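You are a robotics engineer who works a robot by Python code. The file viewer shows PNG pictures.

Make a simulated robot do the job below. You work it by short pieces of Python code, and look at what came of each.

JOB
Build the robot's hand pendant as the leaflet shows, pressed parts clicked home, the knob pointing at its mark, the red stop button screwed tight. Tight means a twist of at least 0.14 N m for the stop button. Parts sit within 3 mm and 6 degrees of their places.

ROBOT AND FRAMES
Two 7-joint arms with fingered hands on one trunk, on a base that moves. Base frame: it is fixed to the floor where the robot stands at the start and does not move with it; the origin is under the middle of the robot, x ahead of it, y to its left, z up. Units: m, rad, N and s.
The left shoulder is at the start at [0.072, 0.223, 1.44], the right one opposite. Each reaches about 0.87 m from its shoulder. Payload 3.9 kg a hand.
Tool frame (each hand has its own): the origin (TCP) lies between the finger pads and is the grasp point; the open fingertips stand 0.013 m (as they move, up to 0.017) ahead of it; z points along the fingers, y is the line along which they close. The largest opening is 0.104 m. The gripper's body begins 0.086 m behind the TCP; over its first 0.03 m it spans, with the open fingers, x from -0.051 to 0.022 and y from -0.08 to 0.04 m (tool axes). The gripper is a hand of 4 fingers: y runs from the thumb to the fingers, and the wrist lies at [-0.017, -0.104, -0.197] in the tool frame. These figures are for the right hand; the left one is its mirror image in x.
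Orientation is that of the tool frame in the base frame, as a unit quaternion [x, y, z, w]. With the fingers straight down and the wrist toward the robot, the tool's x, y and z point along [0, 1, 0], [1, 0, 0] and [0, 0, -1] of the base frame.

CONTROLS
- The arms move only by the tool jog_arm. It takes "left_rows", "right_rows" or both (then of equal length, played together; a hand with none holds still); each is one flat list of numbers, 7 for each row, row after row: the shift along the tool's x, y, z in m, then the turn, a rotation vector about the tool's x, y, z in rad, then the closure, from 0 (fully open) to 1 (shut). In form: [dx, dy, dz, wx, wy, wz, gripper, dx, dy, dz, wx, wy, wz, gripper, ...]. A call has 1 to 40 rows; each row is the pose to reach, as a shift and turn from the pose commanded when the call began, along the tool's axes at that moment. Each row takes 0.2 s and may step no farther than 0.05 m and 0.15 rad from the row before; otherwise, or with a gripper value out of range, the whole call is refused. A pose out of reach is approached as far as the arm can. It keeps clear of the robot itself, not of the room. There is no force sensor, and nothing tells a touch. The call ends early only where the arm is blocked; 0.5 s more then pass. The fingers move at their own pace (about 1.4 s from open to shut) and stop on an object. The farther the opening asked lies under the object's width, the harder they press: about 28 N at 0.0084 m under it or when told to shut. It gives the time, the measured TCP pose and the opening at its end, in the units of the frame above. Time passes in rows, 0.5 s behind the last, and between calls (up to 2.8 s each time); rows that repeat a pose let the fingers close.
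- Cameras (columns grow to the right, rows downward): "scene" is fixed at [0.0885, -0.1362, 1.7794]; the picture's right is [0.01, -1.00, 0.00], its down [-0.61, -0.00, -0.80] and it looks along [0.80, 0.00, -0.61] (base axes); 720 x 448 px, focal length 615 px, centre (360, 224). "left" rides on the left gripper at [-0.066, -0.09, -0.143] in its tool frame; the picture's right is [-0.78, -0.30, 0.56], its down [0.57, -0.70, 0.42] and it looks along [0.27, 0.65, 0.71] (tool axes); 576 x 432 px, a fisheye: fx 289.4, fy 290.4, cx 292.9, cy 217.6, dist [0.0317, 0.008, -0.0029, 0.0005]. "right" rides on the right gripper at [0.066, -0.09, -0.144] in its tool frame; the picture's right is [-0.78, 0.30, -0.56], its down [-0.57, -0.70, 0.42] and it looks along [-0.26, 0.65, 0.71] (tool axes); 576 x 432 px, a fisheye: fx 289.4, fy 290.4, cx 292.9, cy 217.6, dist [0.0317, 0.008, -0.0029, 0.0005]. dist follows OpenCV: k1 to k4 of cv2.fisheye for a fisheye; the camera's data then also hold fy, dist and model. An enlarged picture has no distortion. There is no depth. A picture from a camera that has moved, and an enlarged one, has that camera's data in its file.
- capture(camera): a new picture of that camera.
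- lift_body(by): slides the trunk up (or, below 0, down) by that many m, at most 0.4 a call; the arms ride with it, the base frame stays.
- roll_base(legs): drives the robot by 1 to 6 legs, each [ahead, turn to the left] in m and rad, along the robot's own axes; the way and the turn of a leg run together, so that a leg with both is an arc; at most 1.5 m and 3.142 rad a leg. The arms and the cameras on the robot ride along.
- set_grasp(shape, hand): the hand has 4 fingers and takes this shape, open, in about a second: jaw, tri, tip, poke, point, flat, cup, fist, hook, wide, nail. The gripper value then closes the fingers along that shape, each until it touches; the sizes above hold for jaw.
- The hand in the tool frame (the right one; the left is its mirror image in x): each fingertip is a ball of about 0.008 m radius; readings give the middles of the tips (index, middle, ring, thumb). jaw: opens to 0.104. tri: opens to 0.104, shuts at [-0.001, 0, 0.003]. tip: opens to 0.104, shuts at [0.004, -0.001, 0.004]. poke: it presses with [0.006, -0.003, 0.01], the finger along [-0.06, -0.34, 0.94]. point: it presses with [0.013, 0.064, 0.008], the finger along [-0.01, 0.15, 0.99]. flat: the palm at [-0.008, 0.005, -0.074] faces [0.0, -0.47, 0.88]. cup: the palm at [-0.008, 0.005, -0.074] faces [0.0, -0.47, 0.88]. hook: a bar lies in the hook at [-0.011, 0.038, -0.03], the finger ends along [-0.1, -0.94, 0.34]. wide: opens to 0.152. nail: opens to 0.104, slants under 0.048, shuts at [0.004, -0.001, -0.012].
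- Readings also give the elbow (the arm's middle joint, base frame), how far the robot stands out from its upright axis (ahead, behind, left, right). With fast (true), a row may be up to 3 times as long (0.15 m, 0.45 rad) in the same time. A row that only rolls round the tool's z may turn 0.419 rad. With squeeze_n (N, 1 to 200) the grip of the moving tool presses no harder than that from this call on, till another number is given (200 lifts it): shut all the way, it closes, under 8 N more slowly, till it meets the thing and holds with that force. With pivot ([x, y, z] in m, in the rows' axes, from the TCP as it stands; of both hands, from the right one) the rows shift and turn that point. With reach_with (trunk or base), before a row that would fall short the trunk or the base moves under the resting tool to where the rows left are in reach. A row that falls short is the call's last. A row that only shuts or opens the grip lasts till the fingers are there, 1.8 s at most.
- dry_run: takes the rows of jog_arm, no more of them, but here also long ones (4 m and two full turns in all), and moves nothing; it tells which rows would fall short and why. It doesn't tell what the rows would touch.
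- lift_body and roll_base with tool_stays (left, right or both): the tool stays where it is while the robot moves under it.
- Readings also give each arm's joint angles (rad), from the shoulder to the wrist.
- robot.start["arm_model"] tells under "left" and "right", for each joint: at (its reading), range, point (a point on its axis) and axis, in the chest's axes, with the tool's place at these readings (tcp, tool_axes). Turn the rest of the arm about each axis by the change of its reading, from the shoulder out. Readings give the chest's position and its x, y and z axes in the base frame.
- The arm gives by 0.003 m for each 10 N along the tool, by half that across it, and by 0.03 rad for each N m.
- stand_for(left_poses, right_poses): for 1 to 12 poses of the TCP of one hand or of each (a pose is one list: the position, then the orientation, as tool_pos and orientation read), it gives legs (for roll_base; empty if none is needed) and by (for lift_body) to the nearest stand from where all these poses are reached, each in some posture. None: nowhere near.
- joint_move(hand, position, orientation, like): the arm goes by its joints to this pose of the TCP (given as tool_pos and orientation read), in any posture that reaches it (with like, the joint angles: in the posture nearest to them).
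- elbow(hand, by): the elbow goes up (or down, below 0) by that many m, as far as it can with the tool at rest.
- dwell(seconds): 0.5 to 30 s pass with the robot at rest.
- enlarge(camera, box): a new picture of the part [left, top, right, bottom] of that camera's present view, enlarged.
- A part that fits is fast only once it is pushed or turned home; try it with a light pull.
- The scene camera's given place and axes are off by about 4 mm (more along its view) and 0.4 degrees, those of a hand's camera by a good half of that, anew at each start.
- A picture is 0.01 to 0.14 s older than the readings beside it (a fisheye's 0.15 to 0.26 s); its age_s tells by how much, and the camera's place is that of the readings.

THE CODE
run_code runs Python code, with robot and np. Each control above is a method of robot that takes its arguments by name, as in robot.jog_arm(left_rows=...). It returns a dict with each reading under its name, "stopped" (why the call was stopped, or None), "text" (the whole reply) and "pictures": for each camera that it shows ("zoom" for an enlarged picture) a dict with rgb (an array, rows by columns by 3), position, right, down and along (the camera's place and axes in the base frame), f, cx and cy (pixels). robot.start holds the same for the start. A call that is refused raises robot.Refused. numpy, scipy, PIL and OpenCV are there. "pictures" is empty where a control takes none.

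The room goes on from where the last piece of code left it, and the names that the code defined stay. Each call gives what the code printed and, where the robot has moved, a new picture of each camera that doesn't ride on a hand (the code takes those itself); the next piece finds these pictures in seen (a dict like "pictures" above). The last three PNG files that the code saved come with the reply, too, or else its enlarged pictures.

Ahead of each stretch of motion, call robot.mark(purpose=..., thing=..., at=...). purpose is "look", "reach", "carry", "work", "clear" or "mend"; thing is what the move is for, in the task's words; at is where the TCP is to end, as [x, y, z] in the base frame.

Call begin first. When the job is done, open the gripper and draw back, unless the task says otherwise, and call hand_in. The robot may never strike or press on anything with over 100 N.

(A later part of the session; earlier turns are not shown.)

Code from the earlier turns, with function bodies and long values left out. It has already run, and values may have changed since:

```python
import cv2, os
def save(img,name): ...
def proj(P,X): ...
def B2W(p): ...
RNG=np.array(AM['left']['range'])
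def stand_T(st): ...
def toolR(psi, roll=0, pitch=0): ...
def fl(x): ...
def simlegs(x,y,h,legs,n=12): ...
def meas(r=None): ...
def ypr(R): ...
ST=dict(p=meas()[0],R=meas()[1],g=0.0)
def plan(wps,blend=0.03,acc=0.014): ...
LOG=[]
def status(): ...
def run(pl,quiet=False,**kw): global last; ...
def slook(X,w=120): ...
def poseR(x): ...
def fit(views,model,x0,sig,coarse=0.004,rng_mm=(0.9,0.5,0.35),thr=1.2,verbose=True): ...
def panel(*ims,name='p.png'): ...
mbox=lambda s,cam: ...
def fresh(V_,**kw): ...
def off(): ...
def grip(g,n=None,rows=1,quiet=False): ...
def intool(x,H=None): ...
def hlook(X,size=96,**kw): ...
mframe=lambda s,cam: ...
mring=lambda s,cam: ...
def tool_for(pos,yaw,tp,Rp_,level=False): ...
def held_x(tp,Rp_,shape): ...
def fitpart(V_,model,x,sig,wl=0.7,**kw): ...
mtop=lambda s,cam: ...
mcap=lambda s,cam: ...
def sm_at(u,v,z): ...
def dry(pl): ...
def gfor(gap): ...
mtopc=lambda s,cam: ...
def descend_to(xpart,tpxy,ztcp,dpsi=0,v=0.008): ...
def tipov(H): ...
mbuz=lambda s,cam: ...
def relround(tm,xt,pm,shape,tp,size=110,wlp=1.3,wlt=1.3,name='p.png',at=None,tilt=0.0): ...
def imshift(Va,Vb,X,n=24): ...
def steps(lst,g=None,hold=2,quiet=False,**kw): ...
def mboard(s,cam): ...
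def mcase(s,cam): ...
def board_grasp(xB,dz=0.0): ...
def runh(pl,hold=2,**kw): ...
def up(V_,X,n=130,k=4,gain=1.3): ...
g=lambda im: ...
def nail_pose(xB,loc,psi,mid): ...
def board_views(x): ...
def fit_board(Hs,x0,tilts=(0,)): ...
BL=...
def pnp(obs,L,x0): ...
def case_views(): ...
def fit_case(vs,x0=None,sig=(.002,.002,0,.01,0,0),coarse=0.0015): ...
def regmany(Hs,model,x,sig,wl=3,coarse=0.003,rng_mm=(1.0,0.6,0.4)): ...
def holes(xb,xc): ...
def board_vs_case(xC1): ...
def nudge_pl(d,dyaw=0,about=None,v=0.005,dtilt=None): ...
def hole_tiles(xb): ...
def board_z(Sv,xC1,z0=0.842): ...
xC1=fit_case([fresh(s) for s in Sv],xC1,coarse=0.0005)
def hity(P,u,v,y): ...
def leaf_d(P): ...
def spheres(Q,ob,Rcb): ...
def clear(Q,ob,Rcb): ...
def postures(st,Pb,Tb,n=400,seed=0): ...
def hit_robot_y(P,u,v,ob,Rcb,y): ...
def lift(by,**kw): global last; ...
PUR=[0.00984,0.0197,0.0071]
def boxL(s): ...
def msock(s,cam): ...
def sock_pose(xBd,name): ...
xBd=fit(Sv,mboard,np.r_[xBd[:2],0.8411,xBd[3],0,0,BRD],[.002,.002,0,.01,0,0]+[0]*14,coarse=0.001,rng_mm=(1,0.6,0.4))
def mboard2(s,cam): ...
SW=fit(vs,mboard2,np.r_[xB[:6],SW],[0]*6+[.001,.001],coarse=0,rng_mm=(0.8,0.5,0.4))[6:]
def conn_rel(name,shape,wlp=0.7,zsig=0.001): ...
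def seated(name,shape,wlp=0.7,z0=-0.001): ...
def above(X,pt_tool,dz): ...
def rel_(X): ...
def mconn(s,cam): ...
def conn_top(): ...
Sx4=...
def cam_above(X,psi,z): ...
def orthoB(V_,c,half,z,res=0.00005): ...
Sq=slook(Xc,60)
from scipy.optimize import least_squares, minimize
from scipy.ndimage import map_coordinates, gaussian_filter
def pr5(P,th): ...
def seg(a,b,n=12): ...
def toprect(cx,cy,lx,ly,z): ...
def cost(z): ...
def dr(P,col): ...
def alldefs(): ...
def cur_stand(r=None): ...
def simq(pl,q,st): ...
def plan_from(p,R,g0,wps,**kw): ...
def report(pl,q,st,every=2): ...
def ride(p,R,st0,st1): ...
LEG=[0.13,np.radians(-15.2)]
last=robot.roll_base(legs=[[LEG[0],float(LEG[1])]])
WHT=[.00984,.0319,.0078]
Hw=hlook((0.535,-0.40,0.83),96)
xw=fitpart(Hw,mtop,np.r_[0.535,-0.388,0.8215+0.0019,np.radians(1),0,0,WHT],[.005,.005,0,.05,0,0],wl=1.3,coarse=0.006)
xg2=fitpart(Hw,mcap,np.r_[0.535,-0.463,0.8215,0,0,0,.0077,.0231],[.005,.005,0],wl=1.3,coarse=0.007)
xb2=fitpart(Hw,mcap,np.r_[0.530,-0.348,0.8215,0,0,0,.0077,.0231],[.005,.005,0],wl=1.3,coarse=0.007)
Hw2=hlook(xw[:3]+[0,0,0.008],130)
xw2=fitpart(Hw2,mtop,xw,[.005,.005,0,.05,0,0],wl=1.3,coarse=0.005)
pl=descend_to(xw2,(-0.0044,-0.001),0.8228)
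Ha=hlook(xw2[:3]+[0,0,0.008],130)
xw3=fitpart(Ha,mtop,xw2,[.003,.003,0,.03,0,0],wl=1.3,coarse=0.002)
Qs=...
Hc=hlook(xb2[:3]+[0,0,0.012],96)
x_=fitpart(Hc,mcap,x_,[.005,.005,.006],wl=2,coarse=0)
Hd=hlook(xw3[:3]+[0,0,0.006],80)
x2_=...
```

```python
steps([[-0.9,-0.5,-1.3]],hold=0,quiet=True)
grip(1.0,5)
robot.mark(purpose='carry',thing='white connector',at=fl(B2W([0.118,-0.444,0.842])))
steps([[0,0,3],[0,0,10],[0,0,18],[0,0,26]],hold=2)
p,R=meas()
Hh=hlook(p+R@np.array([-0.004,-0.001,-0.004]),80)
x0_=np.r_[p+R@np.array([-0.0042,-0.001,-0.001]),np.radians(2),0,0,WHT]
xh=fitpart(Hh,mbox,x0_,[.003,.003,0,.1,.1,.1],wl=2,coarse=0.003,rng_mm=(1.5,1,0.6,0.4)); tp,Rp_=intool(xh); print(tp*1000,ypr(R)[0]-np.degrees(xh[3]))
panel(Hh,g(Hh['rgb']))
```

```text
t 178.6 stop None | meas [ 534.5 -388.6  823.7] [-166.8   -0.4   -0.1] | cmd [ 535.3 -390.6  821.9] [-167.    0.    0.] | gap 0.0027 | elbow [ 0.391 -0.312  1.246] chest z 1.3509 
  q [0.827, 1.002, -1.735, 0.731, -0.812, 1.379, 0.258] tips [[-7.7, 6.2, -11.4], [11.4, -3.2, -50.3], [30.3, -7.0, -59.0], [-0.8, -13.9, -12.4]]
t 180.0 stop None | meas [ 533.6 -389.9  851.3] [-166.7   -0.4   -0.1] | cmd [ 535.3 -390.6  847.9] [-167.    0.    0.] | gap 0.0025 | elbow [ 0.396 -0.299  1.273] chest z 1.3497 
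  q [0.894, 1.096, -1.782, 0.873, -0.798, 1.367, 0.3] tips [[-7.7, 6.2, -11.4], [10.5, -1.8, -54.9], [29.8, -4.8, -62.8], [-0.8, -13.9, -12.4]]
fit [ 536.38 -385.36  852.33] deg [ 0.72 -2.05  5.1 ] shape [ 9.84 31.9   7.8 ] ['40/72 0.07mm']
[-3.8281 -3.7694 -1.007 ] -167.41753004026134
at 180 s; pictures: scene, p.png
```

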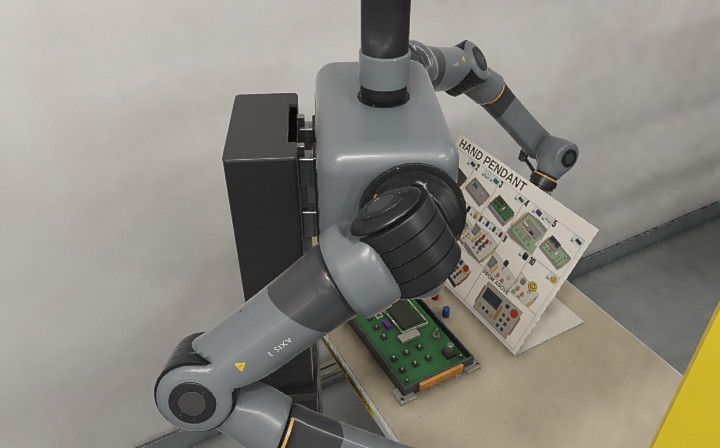

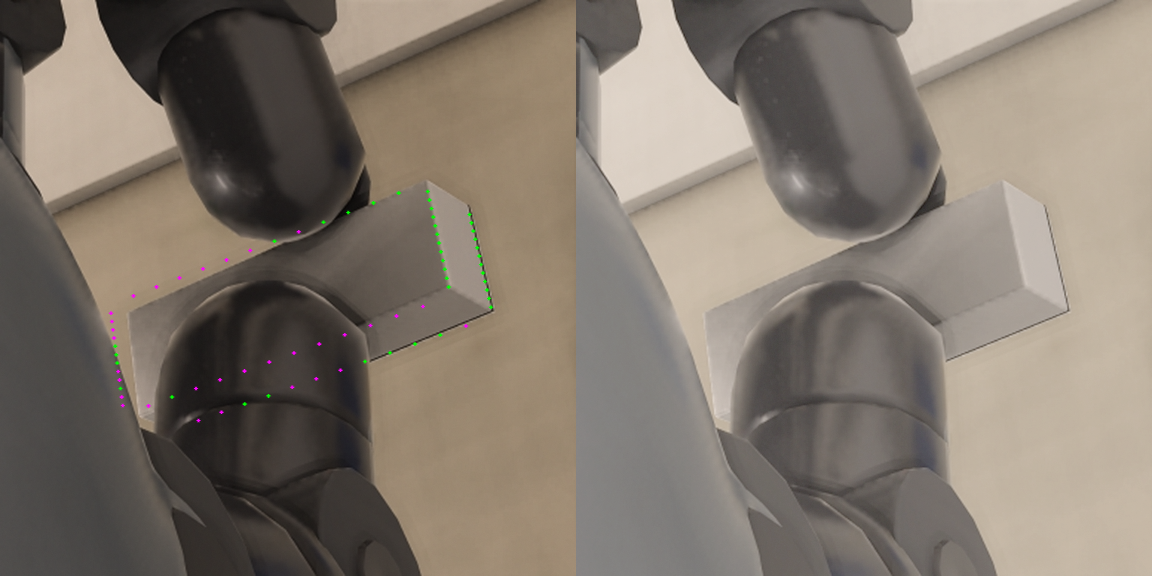

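```python
lx,ly=0.0099,0.0318
def conn_pnp(H,corners,x0,h0=0.0075):
    L_=[c for c,_ in corners]; U_=np.array([u for _,u in corners],float)
    def rs(z):
        P=np.array([[a*lx/2,b*ly/2,0 if t else -z[6]] for a,b,t in L_])@poseR(z).T+z[:3]
        return np.r_[(proj(H,P)-U_).ravel(),(z[4:6]-x0[4:6])/0.1,(z[6]-h0)/0.0005]
    r_=least_squares(rs,np.r_[x0[:6],h0],x_scale=[.001]*3+[.02]*3+[.001]); print('pnp',(r_.x[:3]*1000).round(2),np.degrees(r_.x[3:6]).round(2),round(r_.x[6]*1000,2),r_.fun.round(1)); return r_.x
z_=conn_pnp(Hh,[((-1,1,1),(428,181)),((1,1,1),(447,287)),((-1,-1,1),(129,313)),((1,-1,1),(138,418)),((-1,1,0),(469,206)),((1,1,0),(492,311))],np.r_[xh[:2],0.858,0.02,0,0])
print(intool(z_)[0]*1000, ypr(R)[0]-np.degrees(z_[3]))
xh=np.r_[z_[:3]-poseR(z_)@np.array([0,0,z_[6]]),z_[3:6],lx,ly,z_[6]]
Hh.pop('ov',None); xh=fitpart(Hh,mbox,xh,[.002,.002,.002,.03,.05,.05],wl=2,coarse=0,rng_mm=(0.4,0.3)); tp,Rp_=intool(xh); print(tp*1000,ypr(R)[0]-np.degrees(xh[3])); panel(Hh)
```

```text
pnp [ 536.05 -385.84  857.44] [ 2.26  0.96 -1.11] 6.97 [-1.1 -1.7  1.2  0.2 -0.   0.   0.5 -0.2  0.1  0.5 -0.7  1.2  0.2 -0.2 -1.1]
[-3.4673 -3.3349 -6.1231] -168.95567911112897
fit [ 536.27 -385.59  850.89] deg [ 2.08  0.98 -0.43] shape [ 9.9  31.8   6.97] ['55/72 0.04mm']
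[-3.6098 -3.6143  0.4277] -168.77354562039923
at 180 s; pictures: p.png
```

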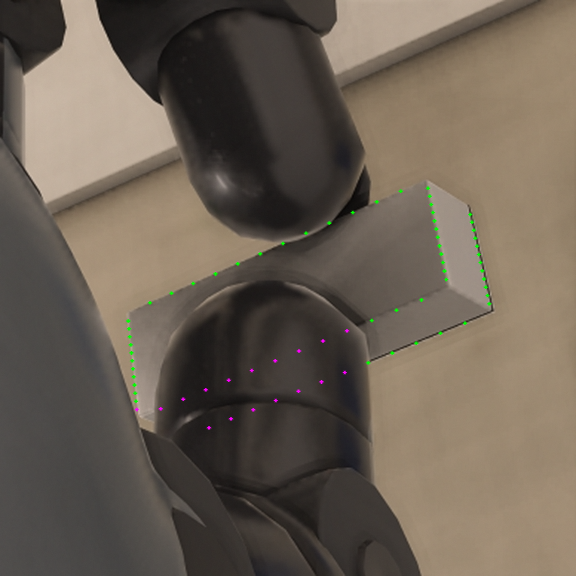

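```python
WHT=[lx,ly,0.007]
q1=np.array(last['left_joint angles']); st2=cur_stand()
pl=plan([((0.555,-0.387,0.95),toolR(-163),1,0.04),((0.562,-0.387,1.062),toolR(-158),1,0.045)])
Q=report(pl,q1,st2,0)
st3=np.r_[st2[:3],st2[3]+0.09]
print([round(float(clear(Q[-1],*stand_T((x_,y_,np.degrees(h_),st3[3])))[0][0]),3) for x_,y_,h_ in simlegs(st3[0],st3[1],np.radians(st3[2]),[[-LEG[0],-LEG[1]]])])
run(pl); lift(0.09)
last=robot.roll_base(legs=[[-LEG[0],float(-LEG[1])]]); print(last['stopped'])
ST['p'],ST['R']=meas(); ST['R']=toolR(ypr(ST['R'])[0]); status(); st0=cur_stand(); print(st0)
p,R=meas(); Hh=hlook(p+R@np.array([-0.004,-0.001,-0.004]),80)
xh=fitpart(Hh,mbox,held_x(tp,Rp_,WHT),[.002,.002,.001,.03,.05,.05],wl=2,coarse=0.001,rng_mm=(0.5,0.4,0.3)); print(intool(xh)[0]*1000); panel(Hh)
```

```text
rows 8 min leaf 0.045 wall 0.226 margin 0.40 maxerr 0.0000 maxdq 0.08 end [ 1.19  1.5  -1.71  1.23 -0.81  1.61  0.59]
[0.093, 0.084, 0.076, 0.069, 0.065, 0.054, 0.053, 0.055, 0.071, 0.077, 0.085, 0.097, 0.105]
t 182.1 stop None | meas [ 561.1 -385.3 1061.9] [-158.1    0.     0. ] | cmd [ 562. -387. 1062.] [-158.    0.    0.] | gap 0.0025 | elbow [ 0.367 -0.239  1.385] chest z 1.3497 
  q [1.159, 1.51, -1.655, 1.234, -0.824, 1.62, 0.595] tips [[-7.7, 6.2, -11.4], [10.5, -1.8, -54.9], [29.8, -4.8, -62.8], [-0.8, -13.9, -12.4]]
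t 183.7 stop None | meas [ 561.6 -386.  1152.7] [-158.1   -0.    -0.1] | cmd [ 562. -387. 1152.] [-158.    0.    0.] | gap 0.0025 | elbow [ 0.371 -0.242  1.478] chest z 1.4394 
  q [1.183, 1.508, -1.696, 1.234, -0.81, 1.611, 0.586] tips [[-7.7, 6.2, -11.4], [10.5, -1.8, -54.9], [29.8, -4.8, -62.8], [-0.8, -13.9, -12.4]]
None
t 185.6 stop None | meas [ 363.  -206.2 1152.6] [-143.5    0.1   -0.1] | cmd [ 363.  -206.2 1152.6] [-143.5    0.     0. ] | gap 0.0024 | elbow [ 0.141 -0.117  1.48 ] chest z 1.4404 
  q [1.183, 1.508, -1.695, 1.236, -0.812, 1.609, 0.588] tips [[-7.7, 6.2, -11.4], [10.5, -1.8, -54.9], [29.8, -4.8, -62.8], [-0.8, -13.9, -12.4]]
[ -0.1473  -0.555  -10.0342   1.4404]
fit [ 364.04 -202.17 1152.67] deg [26.04 -0.19 -0.5 ] shape [ 9.9 31.8  7. ] ['54/72 0.04mm']
[-2.608 -3.241 -0.073]
at 186 s; pictures: scene, p.png
```

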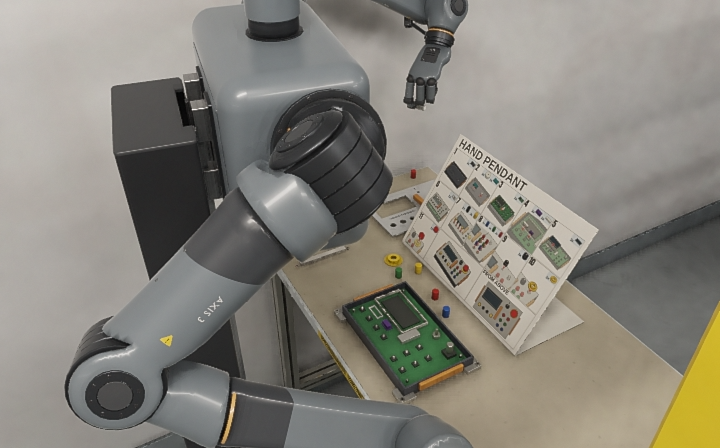

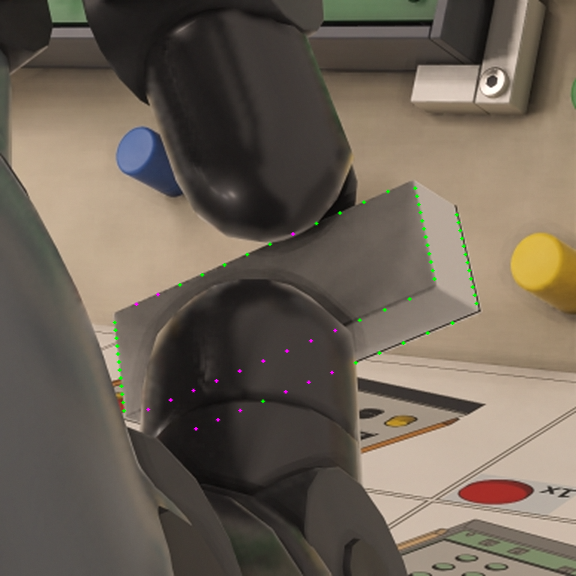

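```python
tp=np.array([-0.0032,-0.0034,0.0002]); Rp_=toolR(11.0).T   # part yaw 0 when psi=11 (part is symmetric by a half turn)
OFF=np.array([0.0022,0.0,-0.0022])
xt=sock_pose(xBd,'white'); print(xt[:3])
pt,Rt=tool_for(xt[:3]+OFF+[0,0,0.0027+0.0045],xt[3],tp,Rp_)
q1=np.array(last['left_joint angles'])
pl=plan([((0.26,-0.34,0.99),toolR(-62),1,0.045),(pt+[0.012,0.005,0.04],toolR(5),1,0.04),(pt,Rt,1,0.015)])
Q=report(pl,q1,st0,3); print(dry(pl))
```

```text
[ 0.1161 -0.4477  0.8436]
0 [ 0.36  -0.21   1.148] -141.0 [ 1.17  1.52 -1.7   1.26 -0.79  1.58  0.62] leaf 0.100 wall 0.096 err 0.0000 dq 0.03 [ 0.14 -0.11  1.48]
3 [ 0.335 -0.242  1.109] -122.0 [ 1.07  1.6  -1.71  1.46 -0.66  1.27  0.86] leaf 0.077 wall 0.081 err 0.0000 dq 0.13 [ 0.11 -0.1   1.48]
6 [ 0.306 -0.281  1.062] -98.0 [ 0.94  1.68 -1.74  1.71 -0.52  0.83  1.07] leaf 0.084 wall 0.070 err 0.0000 dq 0.15 [ 0.09 -0.09  1.48]
9 [ 0.276 -0.319  1.015] -75.0 [ 0.77  1.69 -1.75  1.94 -0.31  0.33  1.13] leaf 0.085 wall 0.063 err 0.0000 dq 0.17 [ 0.08 -0.08  1.47]
12 [ 0.242 -0.354  0.976] -53.0 [ 0.01  1.55 -1.09  2.12 -0.06 -0.15  0.98] leaf 0.089 wall 0.049 err 0.0000 dq 0.29 [ 0.03 -0.07  1.41]
15 [ 0.203 -0.385  0.944] -32.0 [-0.35  1.23 -0.85  2.14 -0.32 -0.51  1.18] leaf 0.109 wall 0.062 err 0.0000 dq 0.11 [-0.05 -0.08  1.33]
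18 [ 0.163 -0.415  0.913] -11.0 [-0.51  0.87 -0.84  2.06 -0.6  -0.78  1.36] leaf 0.135 wall 0.114 err 0.0000 dq 0.12 [-0.12 -0.13  1.26]
21 [ 0.133 -0.439  0.884] 5.0 [-0.58  0.62 -0.87  1.93 -0.81 -0.94  1.55] leaf 0.149 wall 0.169 err 0.0000 dq 0.05 [-0.16 -0.19  1.23]
24 [ 0.121 -0.444  0.849] 11.0 [-0.57  0.52 -0.87  1.77 -0.9  -0.94  1.69] leaf 0.146 wall 0.195 err 0.0000 dq 0.04 [-0.17 -0.21  1.21]
rows 25 min leaf 0.076 wall 0.049 margin 0.37 maxerr 0.0000 maxdq 0.31 end [-0.57  0.52 -0.87  1.77 -0.9  -0.94  1.69]
every row is in reach
at 186 s; pictures: scene
```

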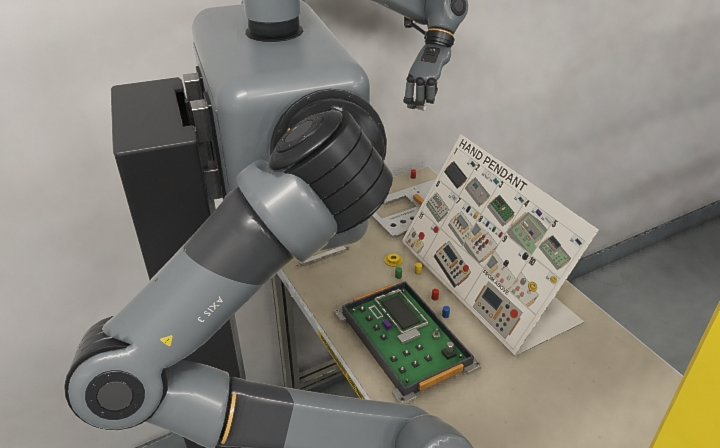

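```python
def best_via(mk,cands,q,st):
    out=[]
    for c_ in cands:
        pl_=mk(c_); Q_,Er=simq(pl_,q,st); cl,wl_=clear(Q_,*stand_T(st)); dq=np.abs(np.diff(np.vstack([q,Q_]),axis=0)); mg=np.minimum(Q_-RNG[:,0],RNG[:,1]-Q_).min()
        print(c_,'rows',len(pl_),'leaf %.3f wall %.3f maxdq %.2f sum %.2f margin %.2f err %.4f'%(cl.min(),wl_.min(),dq.max(),dq.sum(),mg,Er.max()),Q_[-1].round(2))
        out.append((dq.max()+0.02*dq.sum()+(cl.min()<0.04)+(wl_.min()<0.04)+(Er.max()>0.001)+(mg<0.1),pl_))
    return min(out,key=lambda t:t[0])[1]
mk=lambda c_:plan([(c_[:3],toolR(c_[3]),1,0.045),(pt+[0.012,0.005,0.04],toolR(5),1,0.04),(pt,Rt,1,0.015)])
pl=best_via(mk,[(0.26,-0.36,0.98,-60),(0.26,-0.38,0.97,-60),(0.27,-0.36,0.96,-60),(0.25,-0.40,0.98,-60),(0.26,-0.36,0.96,-70),(0.27,-0.38,0.99,-50)],q1,st0)
runh(pl)
a,xt=conn_rel('white',WHT,wlp=1.5)
```

```text
(0.26, -0.36, 0.98, -60) rows 25 leaf 0.073 wall 0.053 maxdq 0.25 sum 10.30 margin 0.39 err 0.0000 [-0.43  0.65 -1.03  1.79 -0.81 -1.05  1.82]
(0.26, -0.38, 0.97, -60) rows 25 leaf 0.069 wall 0.060 maxdq 0.19 sum 9.50 margin 0.41 err 0.0000 [-0.29  0.74 -1.19  1.8  -0.74 -1.14  1.94]
(0.27, -0.36, 0.96, -60) rows 25 leaf 0.060 wall 0.058 maxdq 0.21 sum 10.10 margin 0.43 err 0.0000 [-0.45  0.63 -1.01  1.78 -0.83 -1.04  1.8 ]
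(0.25, -0.4, 0.98, -60) rows 25 leaf 0.073 wall 0.065 maxdq 0.19 sum 8.88 margin 0.39 err 0.0000 [-0.08  0.82 -1.42  1.83 -0.63 -1.25  2.1 ]
(0.26, -0.36, 0.96, -70) rows 26 leaf 0.067 wall 0.057 maxdq 0.20 sum 10.04 margin 0.43 err 0.0000 [-0.48  0.6  -0.98  1.78 -0.84 -1.02  1.78]
(0.27, -0.38, 0.99, -50) rows 25 leaf 0.072 wall 0.060 maxdq 0.18 sum 9.30 margin 0.37 err 0.0000 [-0.13  0.81 -1.37  1.82 -0.65 -1.23  2.06]
t 191.2 stop None | meas [ 121.7 -444.   849.2] [11.4 -0.1 -0.2] | cmd [ 121.  -443.9  848.8] [11.1  0.   0. ] | gap 0.0024 | elbow [-0.034 -0.158  1.217] chest z 1.4393 
  q [-0.122, 0.806, -1.379, 1.82, -0.651, -1.236, 2.068] tips [[-7.7, 6.2, -11.4], [10.5, -1.8, -54.9], [29.8, -4.8, -62.8], [-0.8, -13.9, -12.4]]
fit [ 139.84 -527.43  839.31] deg [ 0.14 -0.07  0.32] shape [12.16  3.83] ['69/664 0.07mm', '122/664 0.10mm']
fit [ 138.13 -526.93  841.1 ] deg [0.16 0.   0.  ] shape [12.16  3.83] ['361/664 0.17mm']
fit [ 117.83 -448.22  850.77] deg [0.95 0.95 0.41] shape [ 9.9 31.8  7. ] ['51/72 0.07mm']
fit [ 117.73 -449.21  850.77] deg [0.95 0.95 0.41] shape [ 9.9 31.8  7. ] ['50/72 0.27mm']
rel hand [ 1.72 -0.53  7.17] yaw 0.82 scene [ 1.63 -1.52  7.17] stereo [3.47 1.45 3.72] slope [-0.51 -0.57  1.  ]
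at 191 s; pictures: scene, p.png
```

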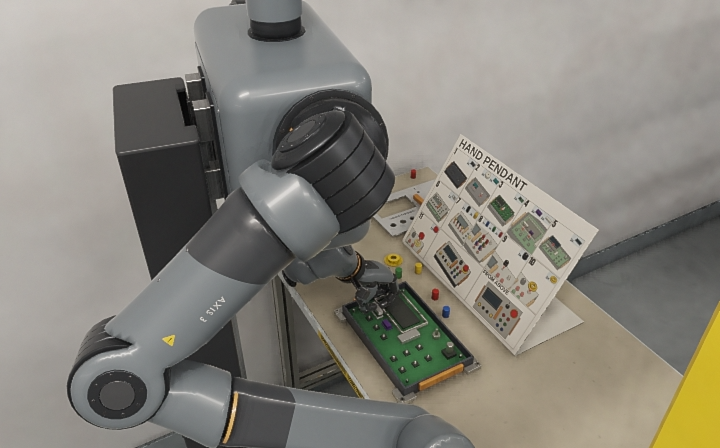

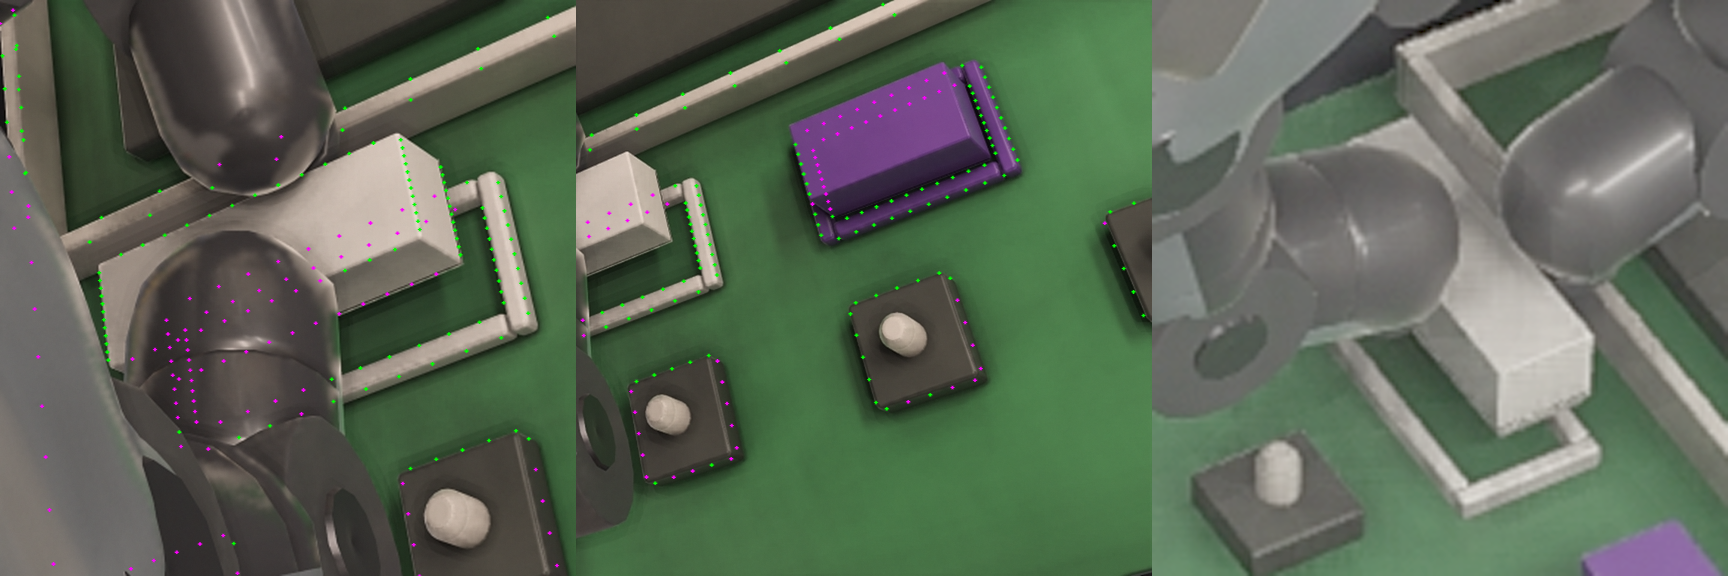

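```python
runh(nudge_pl([-1.8,0.5,-3.6],dyaw=-0.8,about=tp,v=0.003))
a,xt=conn_rel('white',WHT,wlp=1.5)
```

```text
t 192.1 stop None | meas [ 121.8 -444.3  845.3] [10.5 -0.  -0.1] | cmd [ 119.3 -443.4  845.2] [10.3  0.   0. ] | gap 0.0024 | elbow [-0.032 -0.159  1.22 ] chest z 1.4393 
  q [-0.12, 0.808, -1.382, 1.808, -0.66, -1.216, 2.072] tips [[-7.7, 6.2, -11.4], [10.5, -1.8, -54.9], [29.8, -4.8, -62.8], [-0.8, -13.9, -12.4]]
fit [ 140.5  -527.39  839.7 ] deg [-0.05 -0.06  0.36] shape [12.16  3.83] ['57/664 0.08mm', '120/664 0.08mm']
fit [ 139.03 -526.62  841.1 ] deg [0.03 0.   0.  ] shape [12.16  3.83] ['351/664 0.19mm']
fit [ 115.91 -447.2   846.45] deg [0.52 0.91 0.35] shape [ 9.9 31.8  7. ] ['54/72 0.05mm']
fit [ 115.93 -448.07  846.45] deg [0.52 0.91 0.35] shape [ 9.9 31.8  7. ] ['50/72 0.21mm']
rel hand [-0.2   0.5   2.85] yaw 0.39 scene [-0.18 -0.37  2.85] stereo [ 1.33  2.19 -0.14] slope [-0.51 -0.57  1.  ]
at 192 s; pictures: scene, p.png
```

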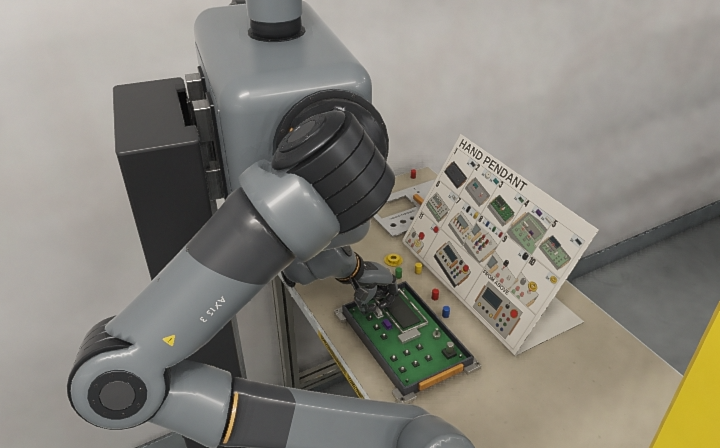

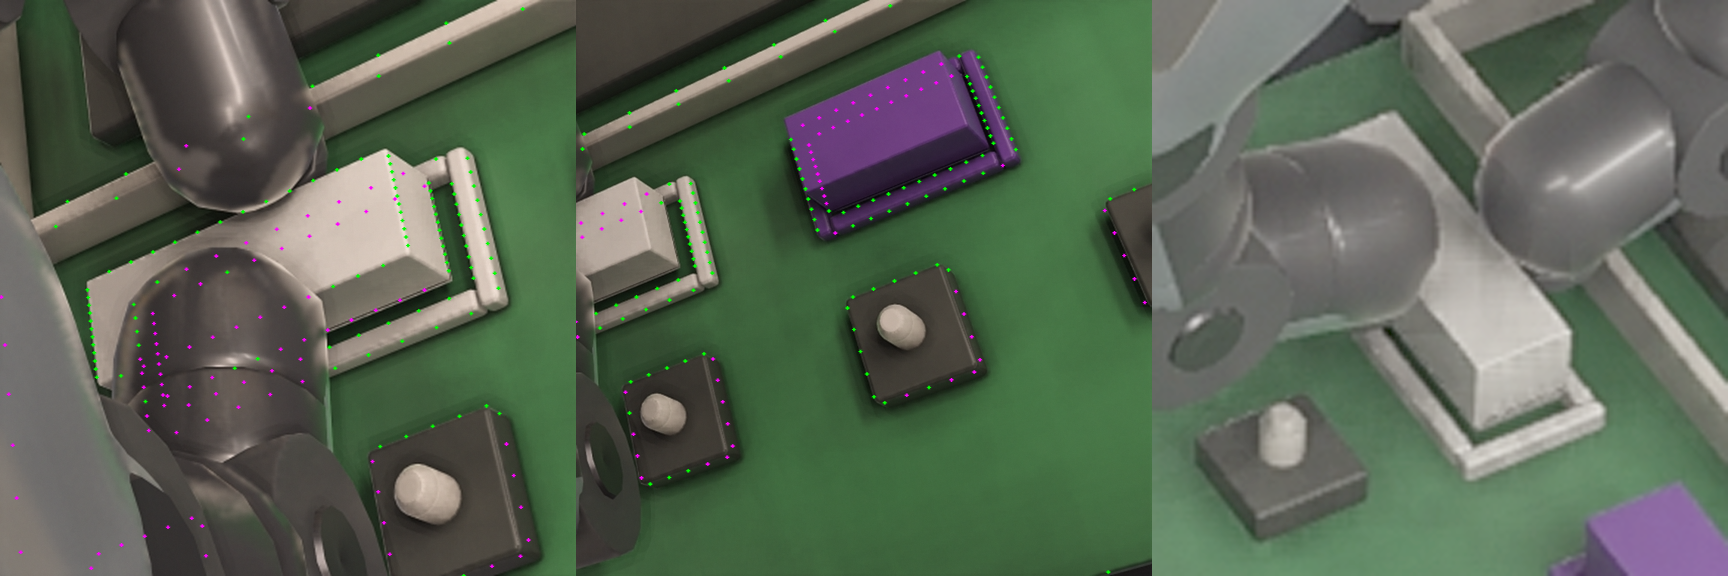

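```python
robot.mark(purpose='work',thing='white connector',at=fl(B2W([0.1215,-0.4445,0.842])))
steps([[0.1,-0.2,-1.5],[0.1,-0.3,-3],[0.1,-0.3,-5],[0.1,-0.3,-7]],hold=2)
a,xt=conn_rel('white',WHT,wlp=1.5)
def conn_h(name,shape,wl=1.5):
    xt=sock_pose(xBd,name); xb_=np.r_[xBd[:6],SW]
    S=regmany([slook(xt[:3])],mboard2,xb_,(.001,.001,0,.002,0,0),wl=1.3,coarse=0.001)[0][0]
    m=lambda s,cam:[seg([s[0]/2,-s[1]/2,0],[-s[0]/2,-s[1]/2,0],14),seg([-s[0]/2,-s[1]/2,0],[-s[0]/2,-s[1]/2+0.007,0],8),seg([s[0]/2,-s[1]/2,0],[s[0]/2,-s[1]/2+0.005,0],6),seg([-s[0]/2,-s[1]/2,-0.001],[-s[0]/2,-s[1]/2,-0.005],6),seg([s[0]/2,-s[1]/2,-0.001],[s[0]/2,-s[1]/2,-0.004],6)]
    x=fitpart(S,m,np.r_[xt[:2],xBd[2]+0.0098,xt[3],0,0,shape],[.0002,.0002,.003,.005,0,0],wl=wl,coarse=0,rng_mm=(1.2,0.8,0.5)); print(name,'top over board %.2f'%((x[2]-xBd[2])*1000))
conn_h('white',WHT); conn_h('purple',PUR,0.7)
```

```text
t 193.4 stop None | meas [ 121.9 -445.1  842. ] [10.5 -0.2 -0.3] | cmd [ 119.4 -443.7  838.2] [10.3  0.   0. ] | gap 0.0043 | elbow [-0.035 -0.158  1.218] chest z 1.4403 
  q [-0.119, 0.799, -1.381, 1.792, -0.663, -1.208, 2.077] tips [[-7.9, 6.0, -12.1], [10.5, -1.8, -54.9], [29.8, -4.8, -62.8], [0.2, -14.2, -14.2]]
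fit [ 140.64 -527.11  839.96] deg [0.05 0.28 0.3 ] shape [12.16  3.83] ['62/664 0.09mm', '112/664 0.09mm']
fit [ 139.02 -526.64  841.1 ] deg [0.05 0.   0.  ] shape [12.16  3.83] ['326/664 0.19mm']
fit [ 117.   -446.88  842.43] deg [ 0.78  0.76 -0.11] shape [ 9.9 31.8  7. ] ['56/72 0.06mm']
fit [ 116.95 -446.65  842.43] deg [ 0.78  0.76 -0.11] shape [ 9.9 31.8  7. ] ['44/72 0.17mm']
rel hand [ 0.89  0.81 -1.17] yaw 0.65 scene [ 0.85  1.04 -1.17] stereo [ 0.49  0.38 -0.39] slope [-0.51 -0.56  1.  ]
fit [ 139.02 -526.63  841.1 ] deg [0.04 0.   0.  ] shape [12.16  3.83] ['325/664 0.19mm']
fit [ 116.36 -447.85  850.57] deg [0.14 0.   0.  ] shape [ 9.9 31.8  7. ] ['40/40 0.12mm']
white top over board 9.47
fit [ 139.04 -526.6   841.1 ] deg [0.06 0.   0.  ] shape [12.16  3.83] ['408/664 0.20mm']
fit [ 116.16 -492.67  851.  ] deg [0.01 0.   0.  ] shape [ 9.84 19.7   7.1 ] ['37/40 0.10mm']
purple top over board 9.90
at 193 s; pictures: scene, p.png
```

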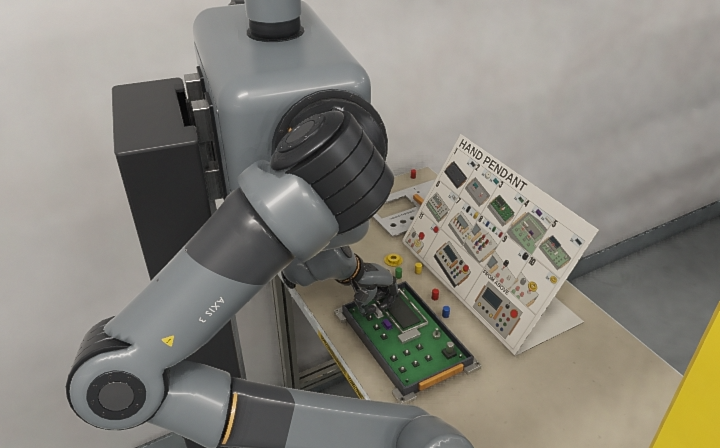

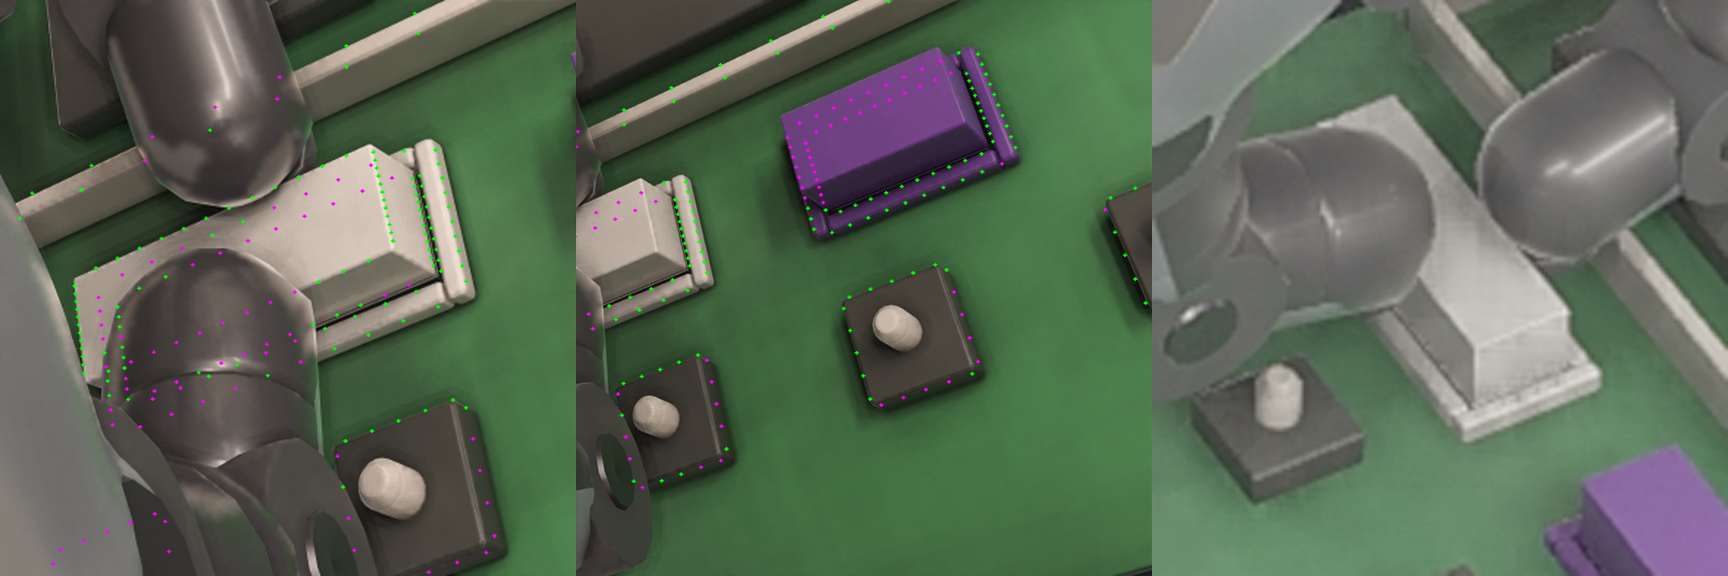

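```python
steps([[0,0,3],[0,0.2,6],[0,0.2,7.5]],hold=2)
conn_h('white',WHT)
S=slook(xt[:3]); panel(g(hlook(xt[:3]+[0,0,0.004],80)['rgb']),up(S,xt[:3]+[0,0,0.004],144,4,1.2))
```

```text
t 194.5 stop None | meas [ 120.6 -444.4  845.8] [10.6 -0.  -0.1] | cmd [ 119.4 -443.5  845.7] [10.3  0.   0. ] | gap 0.0022 | elbow [-0.033 -0.157  1.223] chest z 1.4389 
  q [-0.126, 0.806, -1.379, 1.808, -0.661, -1.216, 2.068] tips [[-7.2, 6.1, -10.5], [10.5, -1.8, -54.9], [29.8, -4.8, -62.8], [-1.4, -14.1, -12.6]]
fit [ 139.54 -526.63  841.1 ] deg [-0.12  0.    0.  ] shape [12.16  3.83] ['241/664 0.21mm']
fit [ 116.31 -447.81  850.91] deg [0.19 0.   0.  ] shape [ 9.9 31.8  7. ] ['27/40 0.24mm']
white top over board 9.81
at 195 s; pictures: scene, p.png
```

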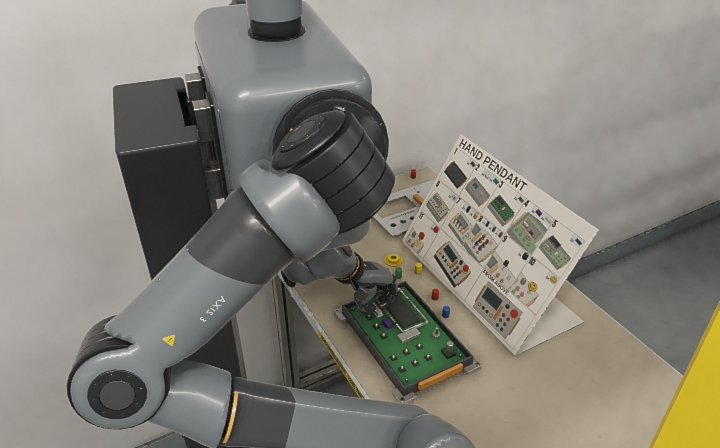

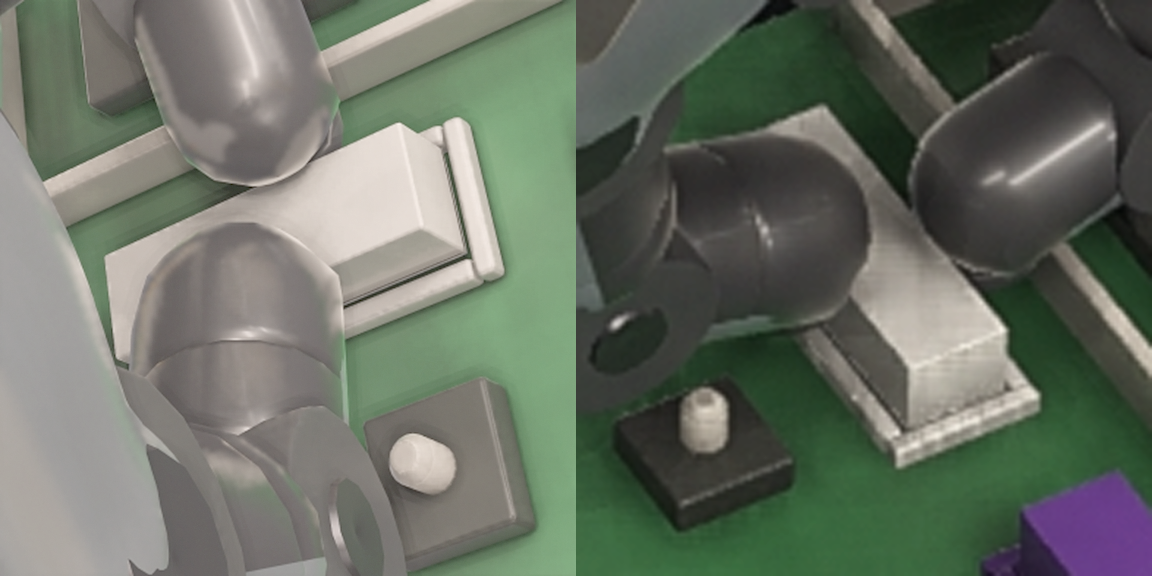

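```python
cvs=case_views()
xc_=fit([fresh(v,wl=3) for v in cvs],mcase,xC1,[.001,.001,.003,.005,.02,.02]+[0]*7,coarse=0.002,rng_mm=(1.2,0.8,0.5))
xb_=fit([fresh(v,wl=1.3) for v in cvs],mboard2,np.r_[xBd[:6],SW],[.001,.001,.003,.005,.02,.02,0,0],coarse=0.002,rng_mm=(1.2,0.8,0.5))
pts_={'case NL':(0.059,-0.4025,0.851),'case FL':(0.218,-0.4025,0.851),'case NR':(0.059,-0.651,0.851),'s1':(0.0944,-0.4285,0.849),'s4':(0.0944,-0.517,0.849),'zR':(0.0824,-0.607,0.849),'pinNL':(0.0766,-0.4215,0.845),'bracket':(0.052,-0.395,0.83),'purple':(0.116,-0.4926,0.85)}
for n_,X_ in pts_.items():
    Vn=slook(X_)
    try: print(n_,[ (np.round(imshift(V0,Vn,X_)[0],2),round(imshift(V0,Vn,X_)[1],2)) for V0 in (Sq,Sx4)])
    except Exception as e: print(n_,'-',e)
save(np.hstack([g(Sq['rgb']),g(cvs[0]['rgb'])]),'p.png')
```

```text
fit [ 138.41 -526.33  851.47] deg [ 0.06 -0.08  0.04] shape [158.94 248.52   3.7   61.75 105.7   -3.92   1.59] ['101/232 0.13mm', '121/232 0.11mm']
fit [ 138.51 -526.04  843.01] deg [0.06 0.39 0.03] shape [12.16  3.83] ['317/664 0.17mm', '323/664 0.17mm']
case NL [(array([nan, nan]), np.float32(0.13)), (array([nan, nan]), np.float32(0.41))]
case FL [(array([nan, nan]), np.float32(0.14)), (array([nan, nan]), np.float32(-0.04))]
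case NR [(array([nan, nan]), np.float32(0.32)), (array([13.08,  4.22]), np.float32(0.19))]
s1 [(array([ 6.87, 12.32]), np.float32(0.54)), (array([3.25, 6.99]), np.float32(0.4))]
s4 [(array([-2.22, -3.15]), np.float32(0.47)), (array([-8.84, -3.12]), np.float32(0.41))]
zR [(array([nan, nan]), np.float32(0.33)), (array([nan, nan]), np.float32(0.22))]
pinNL [(array([nan, nan]), np.float32(0.3)), (array([nan, nan]), np.float32(0.22))]
bracket [(array([nan, nan]), np.float32(0.34)), (array([ 0.9 , -9.82]), np.float32(0.2))]
purple [(array([nan, nan]), np.float32(0.42)), (array([nan, nan]), np.float32(0.42))]
at 195 s; pictures: p.png
```

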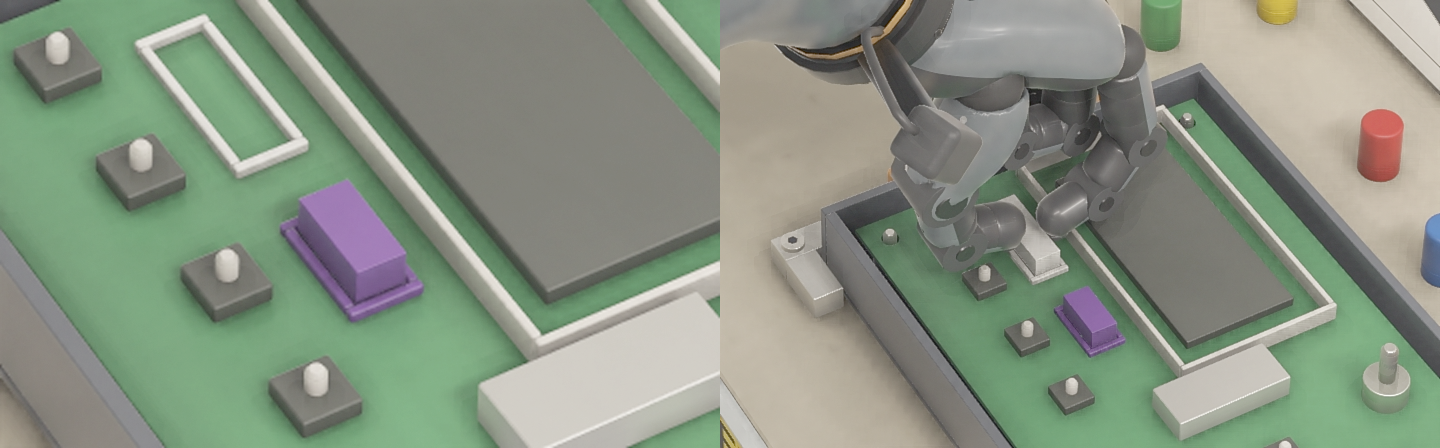

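```python
def _fit4():
    from scipy.optimize import minimize
    ims=[robot.enlarge(camera='scene',box=[504,207,552,255])['pictures']['zoom']['rgb'].astype(float) for _ in range(3)]
    I=np.mean(ims,0); print(I.shape); I=cv2.resize(I,None,fx=2,fy=2,interpolation=cv2.INTER_CUBIC)
    save(I.clip(0,255).astype(np.uint8),'a.png'); return I
I4=_fit4()
```

```text
(448, 720, 3)
at 195 s; pictures: a.png
```

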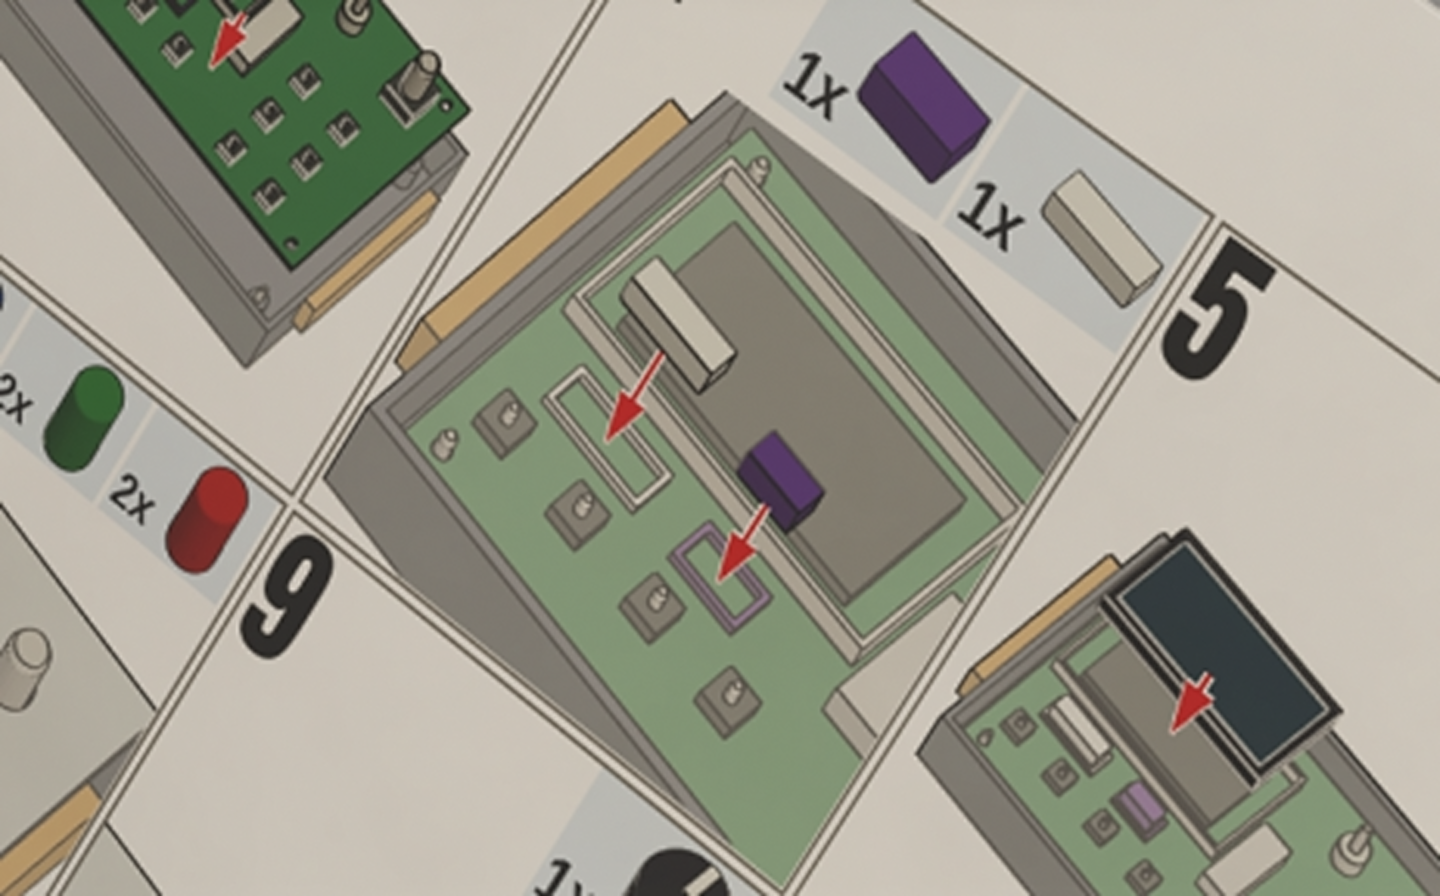

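```python
def _fit4b(I):
    from scipy.optimize import minimize
    G=I.mean(2); D=gaussian_filter(G,1.2)-gaussian_filter(G,5)
    pts=[((-44,98.8,3.8),(507,419)),((-44,69.2,3.8),(580,510)),((-44,39.6,3.8),(655,603)),((-44,10,3.8),(730,698)),((-7.4,111.9,7.1),(574,293)),((-7.4,111.9,0),(565,311)),((-7.4,-2.5,7.1),(862,650)),((-7.4,-2.5,0),(852,665)),((55.2,111.9,7.1),(731,158)),((-21.9,-6.1,9),(838,689)),((-21.9,-6.1,0),(824,710)),((-70.7+141.5,115.6,0),(751,128))]
    X=np.array([p for p,_ in pts],float); U=np.array([u for _,u in pts],float)
    pr=lambda P,th:(np.c_[P,np.ones(len(P))]@th[:8].reshape(4,2))/(1+P@th[8:11])[:,None]
    A=np.linalg.lstsq(np.c_[X,np.ones(len(X))],U,rcond=None)[0]
    th=least_squares(lambda t:np.r_[(pr(X,t)-U).ravel(),t[10]*1e4],np.r_[A.ravel(),0,0,0],x_scale=[1]*8+[1e-3]*3).x; print((pr(X,th)-U).round(1).T)
    sg=lambda a,b,n=14:np.linspace(a,b,n+2)[1:-1]
    def tr(cx,cy,lx,ly,z):
        c=np.array([[cx-lx/2,cy-ly/2,z],[cx-lx/2,cy+ly/2,z],[cx+lx/2,cy+ly/2,z],[cx+lx/2,cy-ly/2,z]]); return [sg(c[i],c[(i+1)%4]) for i in range(4)]
    E=[]
    for n_ in('s1','s2','s3','s4'): E+=tr(BL[n_][0],BL[n_][1],12.2,12.2,3.8)[:3]+tr(BL[n_][0],BL[n_][1],12.2,12.2,0)[:1]
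    E+=(tr(23.9,54.7,62.6,114.4,0)[:1]+tr(23.9,54.7,62.6,114.4,7.1)[:3]+tr(23.9,54.7,58.6,110.4,0)[2:3])*2+[sg(np.array([-21.9,-6.1,z]),np.array([-21.9,-18,z])) for z in(0,9)]*2
    P=np.vstack(E); sc=np.r_[[.02]*6,1,1,5e-5,5e-5,1e-9]
    f=lambda z:map_coordinates(D,pr(P,th+z*sc).T[::-1],order=1).mean()
    th2=th+minimize(f,np.zeros(11),method='Powell',bounds=[(-5,5)]*11).x*sc
    zs=np.arange(4,16,0.25)
    for nm,x_ in(('rim outer front',-79.45),('rim inner front',-75.75)):
        v=[map_coordinates(D,pr(sg(np.array([x_,115,z]),np.array([x_,20,z]),40),th2).T[::-1],order=1).mean() for z in zs]; print(nm,[(zs[i],round(v[i])) for i in range(1,len(zs)-1) if v[i]<v[i-1] and v[i]<v[i+1]])
    o=np.ascontiguousarray(cv2.resize(I[80:760,300:1100].clip(0,255).astype(np.uint8),None,fx=2,fy=2,interpolation=cv2.INTER_CUBIC))
    def dr_(P_,col):
        for u in pr(P_,th2): cv2.circle(o,(int(round((u[0]-300+0.5)*2)),int(round((u[1]-80+0.5)*2))),2,col,-1)
    dr_(P,(255,255,0)); dr_(np.vstack(tr(0,0,158.9,248.5,10.1)+tr(0,0,151.5,241.1,10.1)),(255,0,0))
    dr_(np.array([[a*61.75,105.7,z] for a in(-1,1) for z in(0,6.2)]),(0,0,255))
    save(o,'a.png')
_fit4b(I4)
```

```text
[[ 1.5  0.7 -0.6 -0.3 -0.5 -1.4  0.9  0.5  0.1 -0.9 -0.2  0.3]
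 [ 0.5  0.4  0.2  0.1  0.5 -1.8 -0.8  0.6 -0.3  0.  -0.2  0.8]]
rim outer front [(np.float64(9.25), -15), (np.float64(14.5), -18)]
rim inner front [(np.float64(4.5), -15), (np.float64(9.75), -18), (np.float64(14.25), 1)]
at 195 s; pictures: a.png
```

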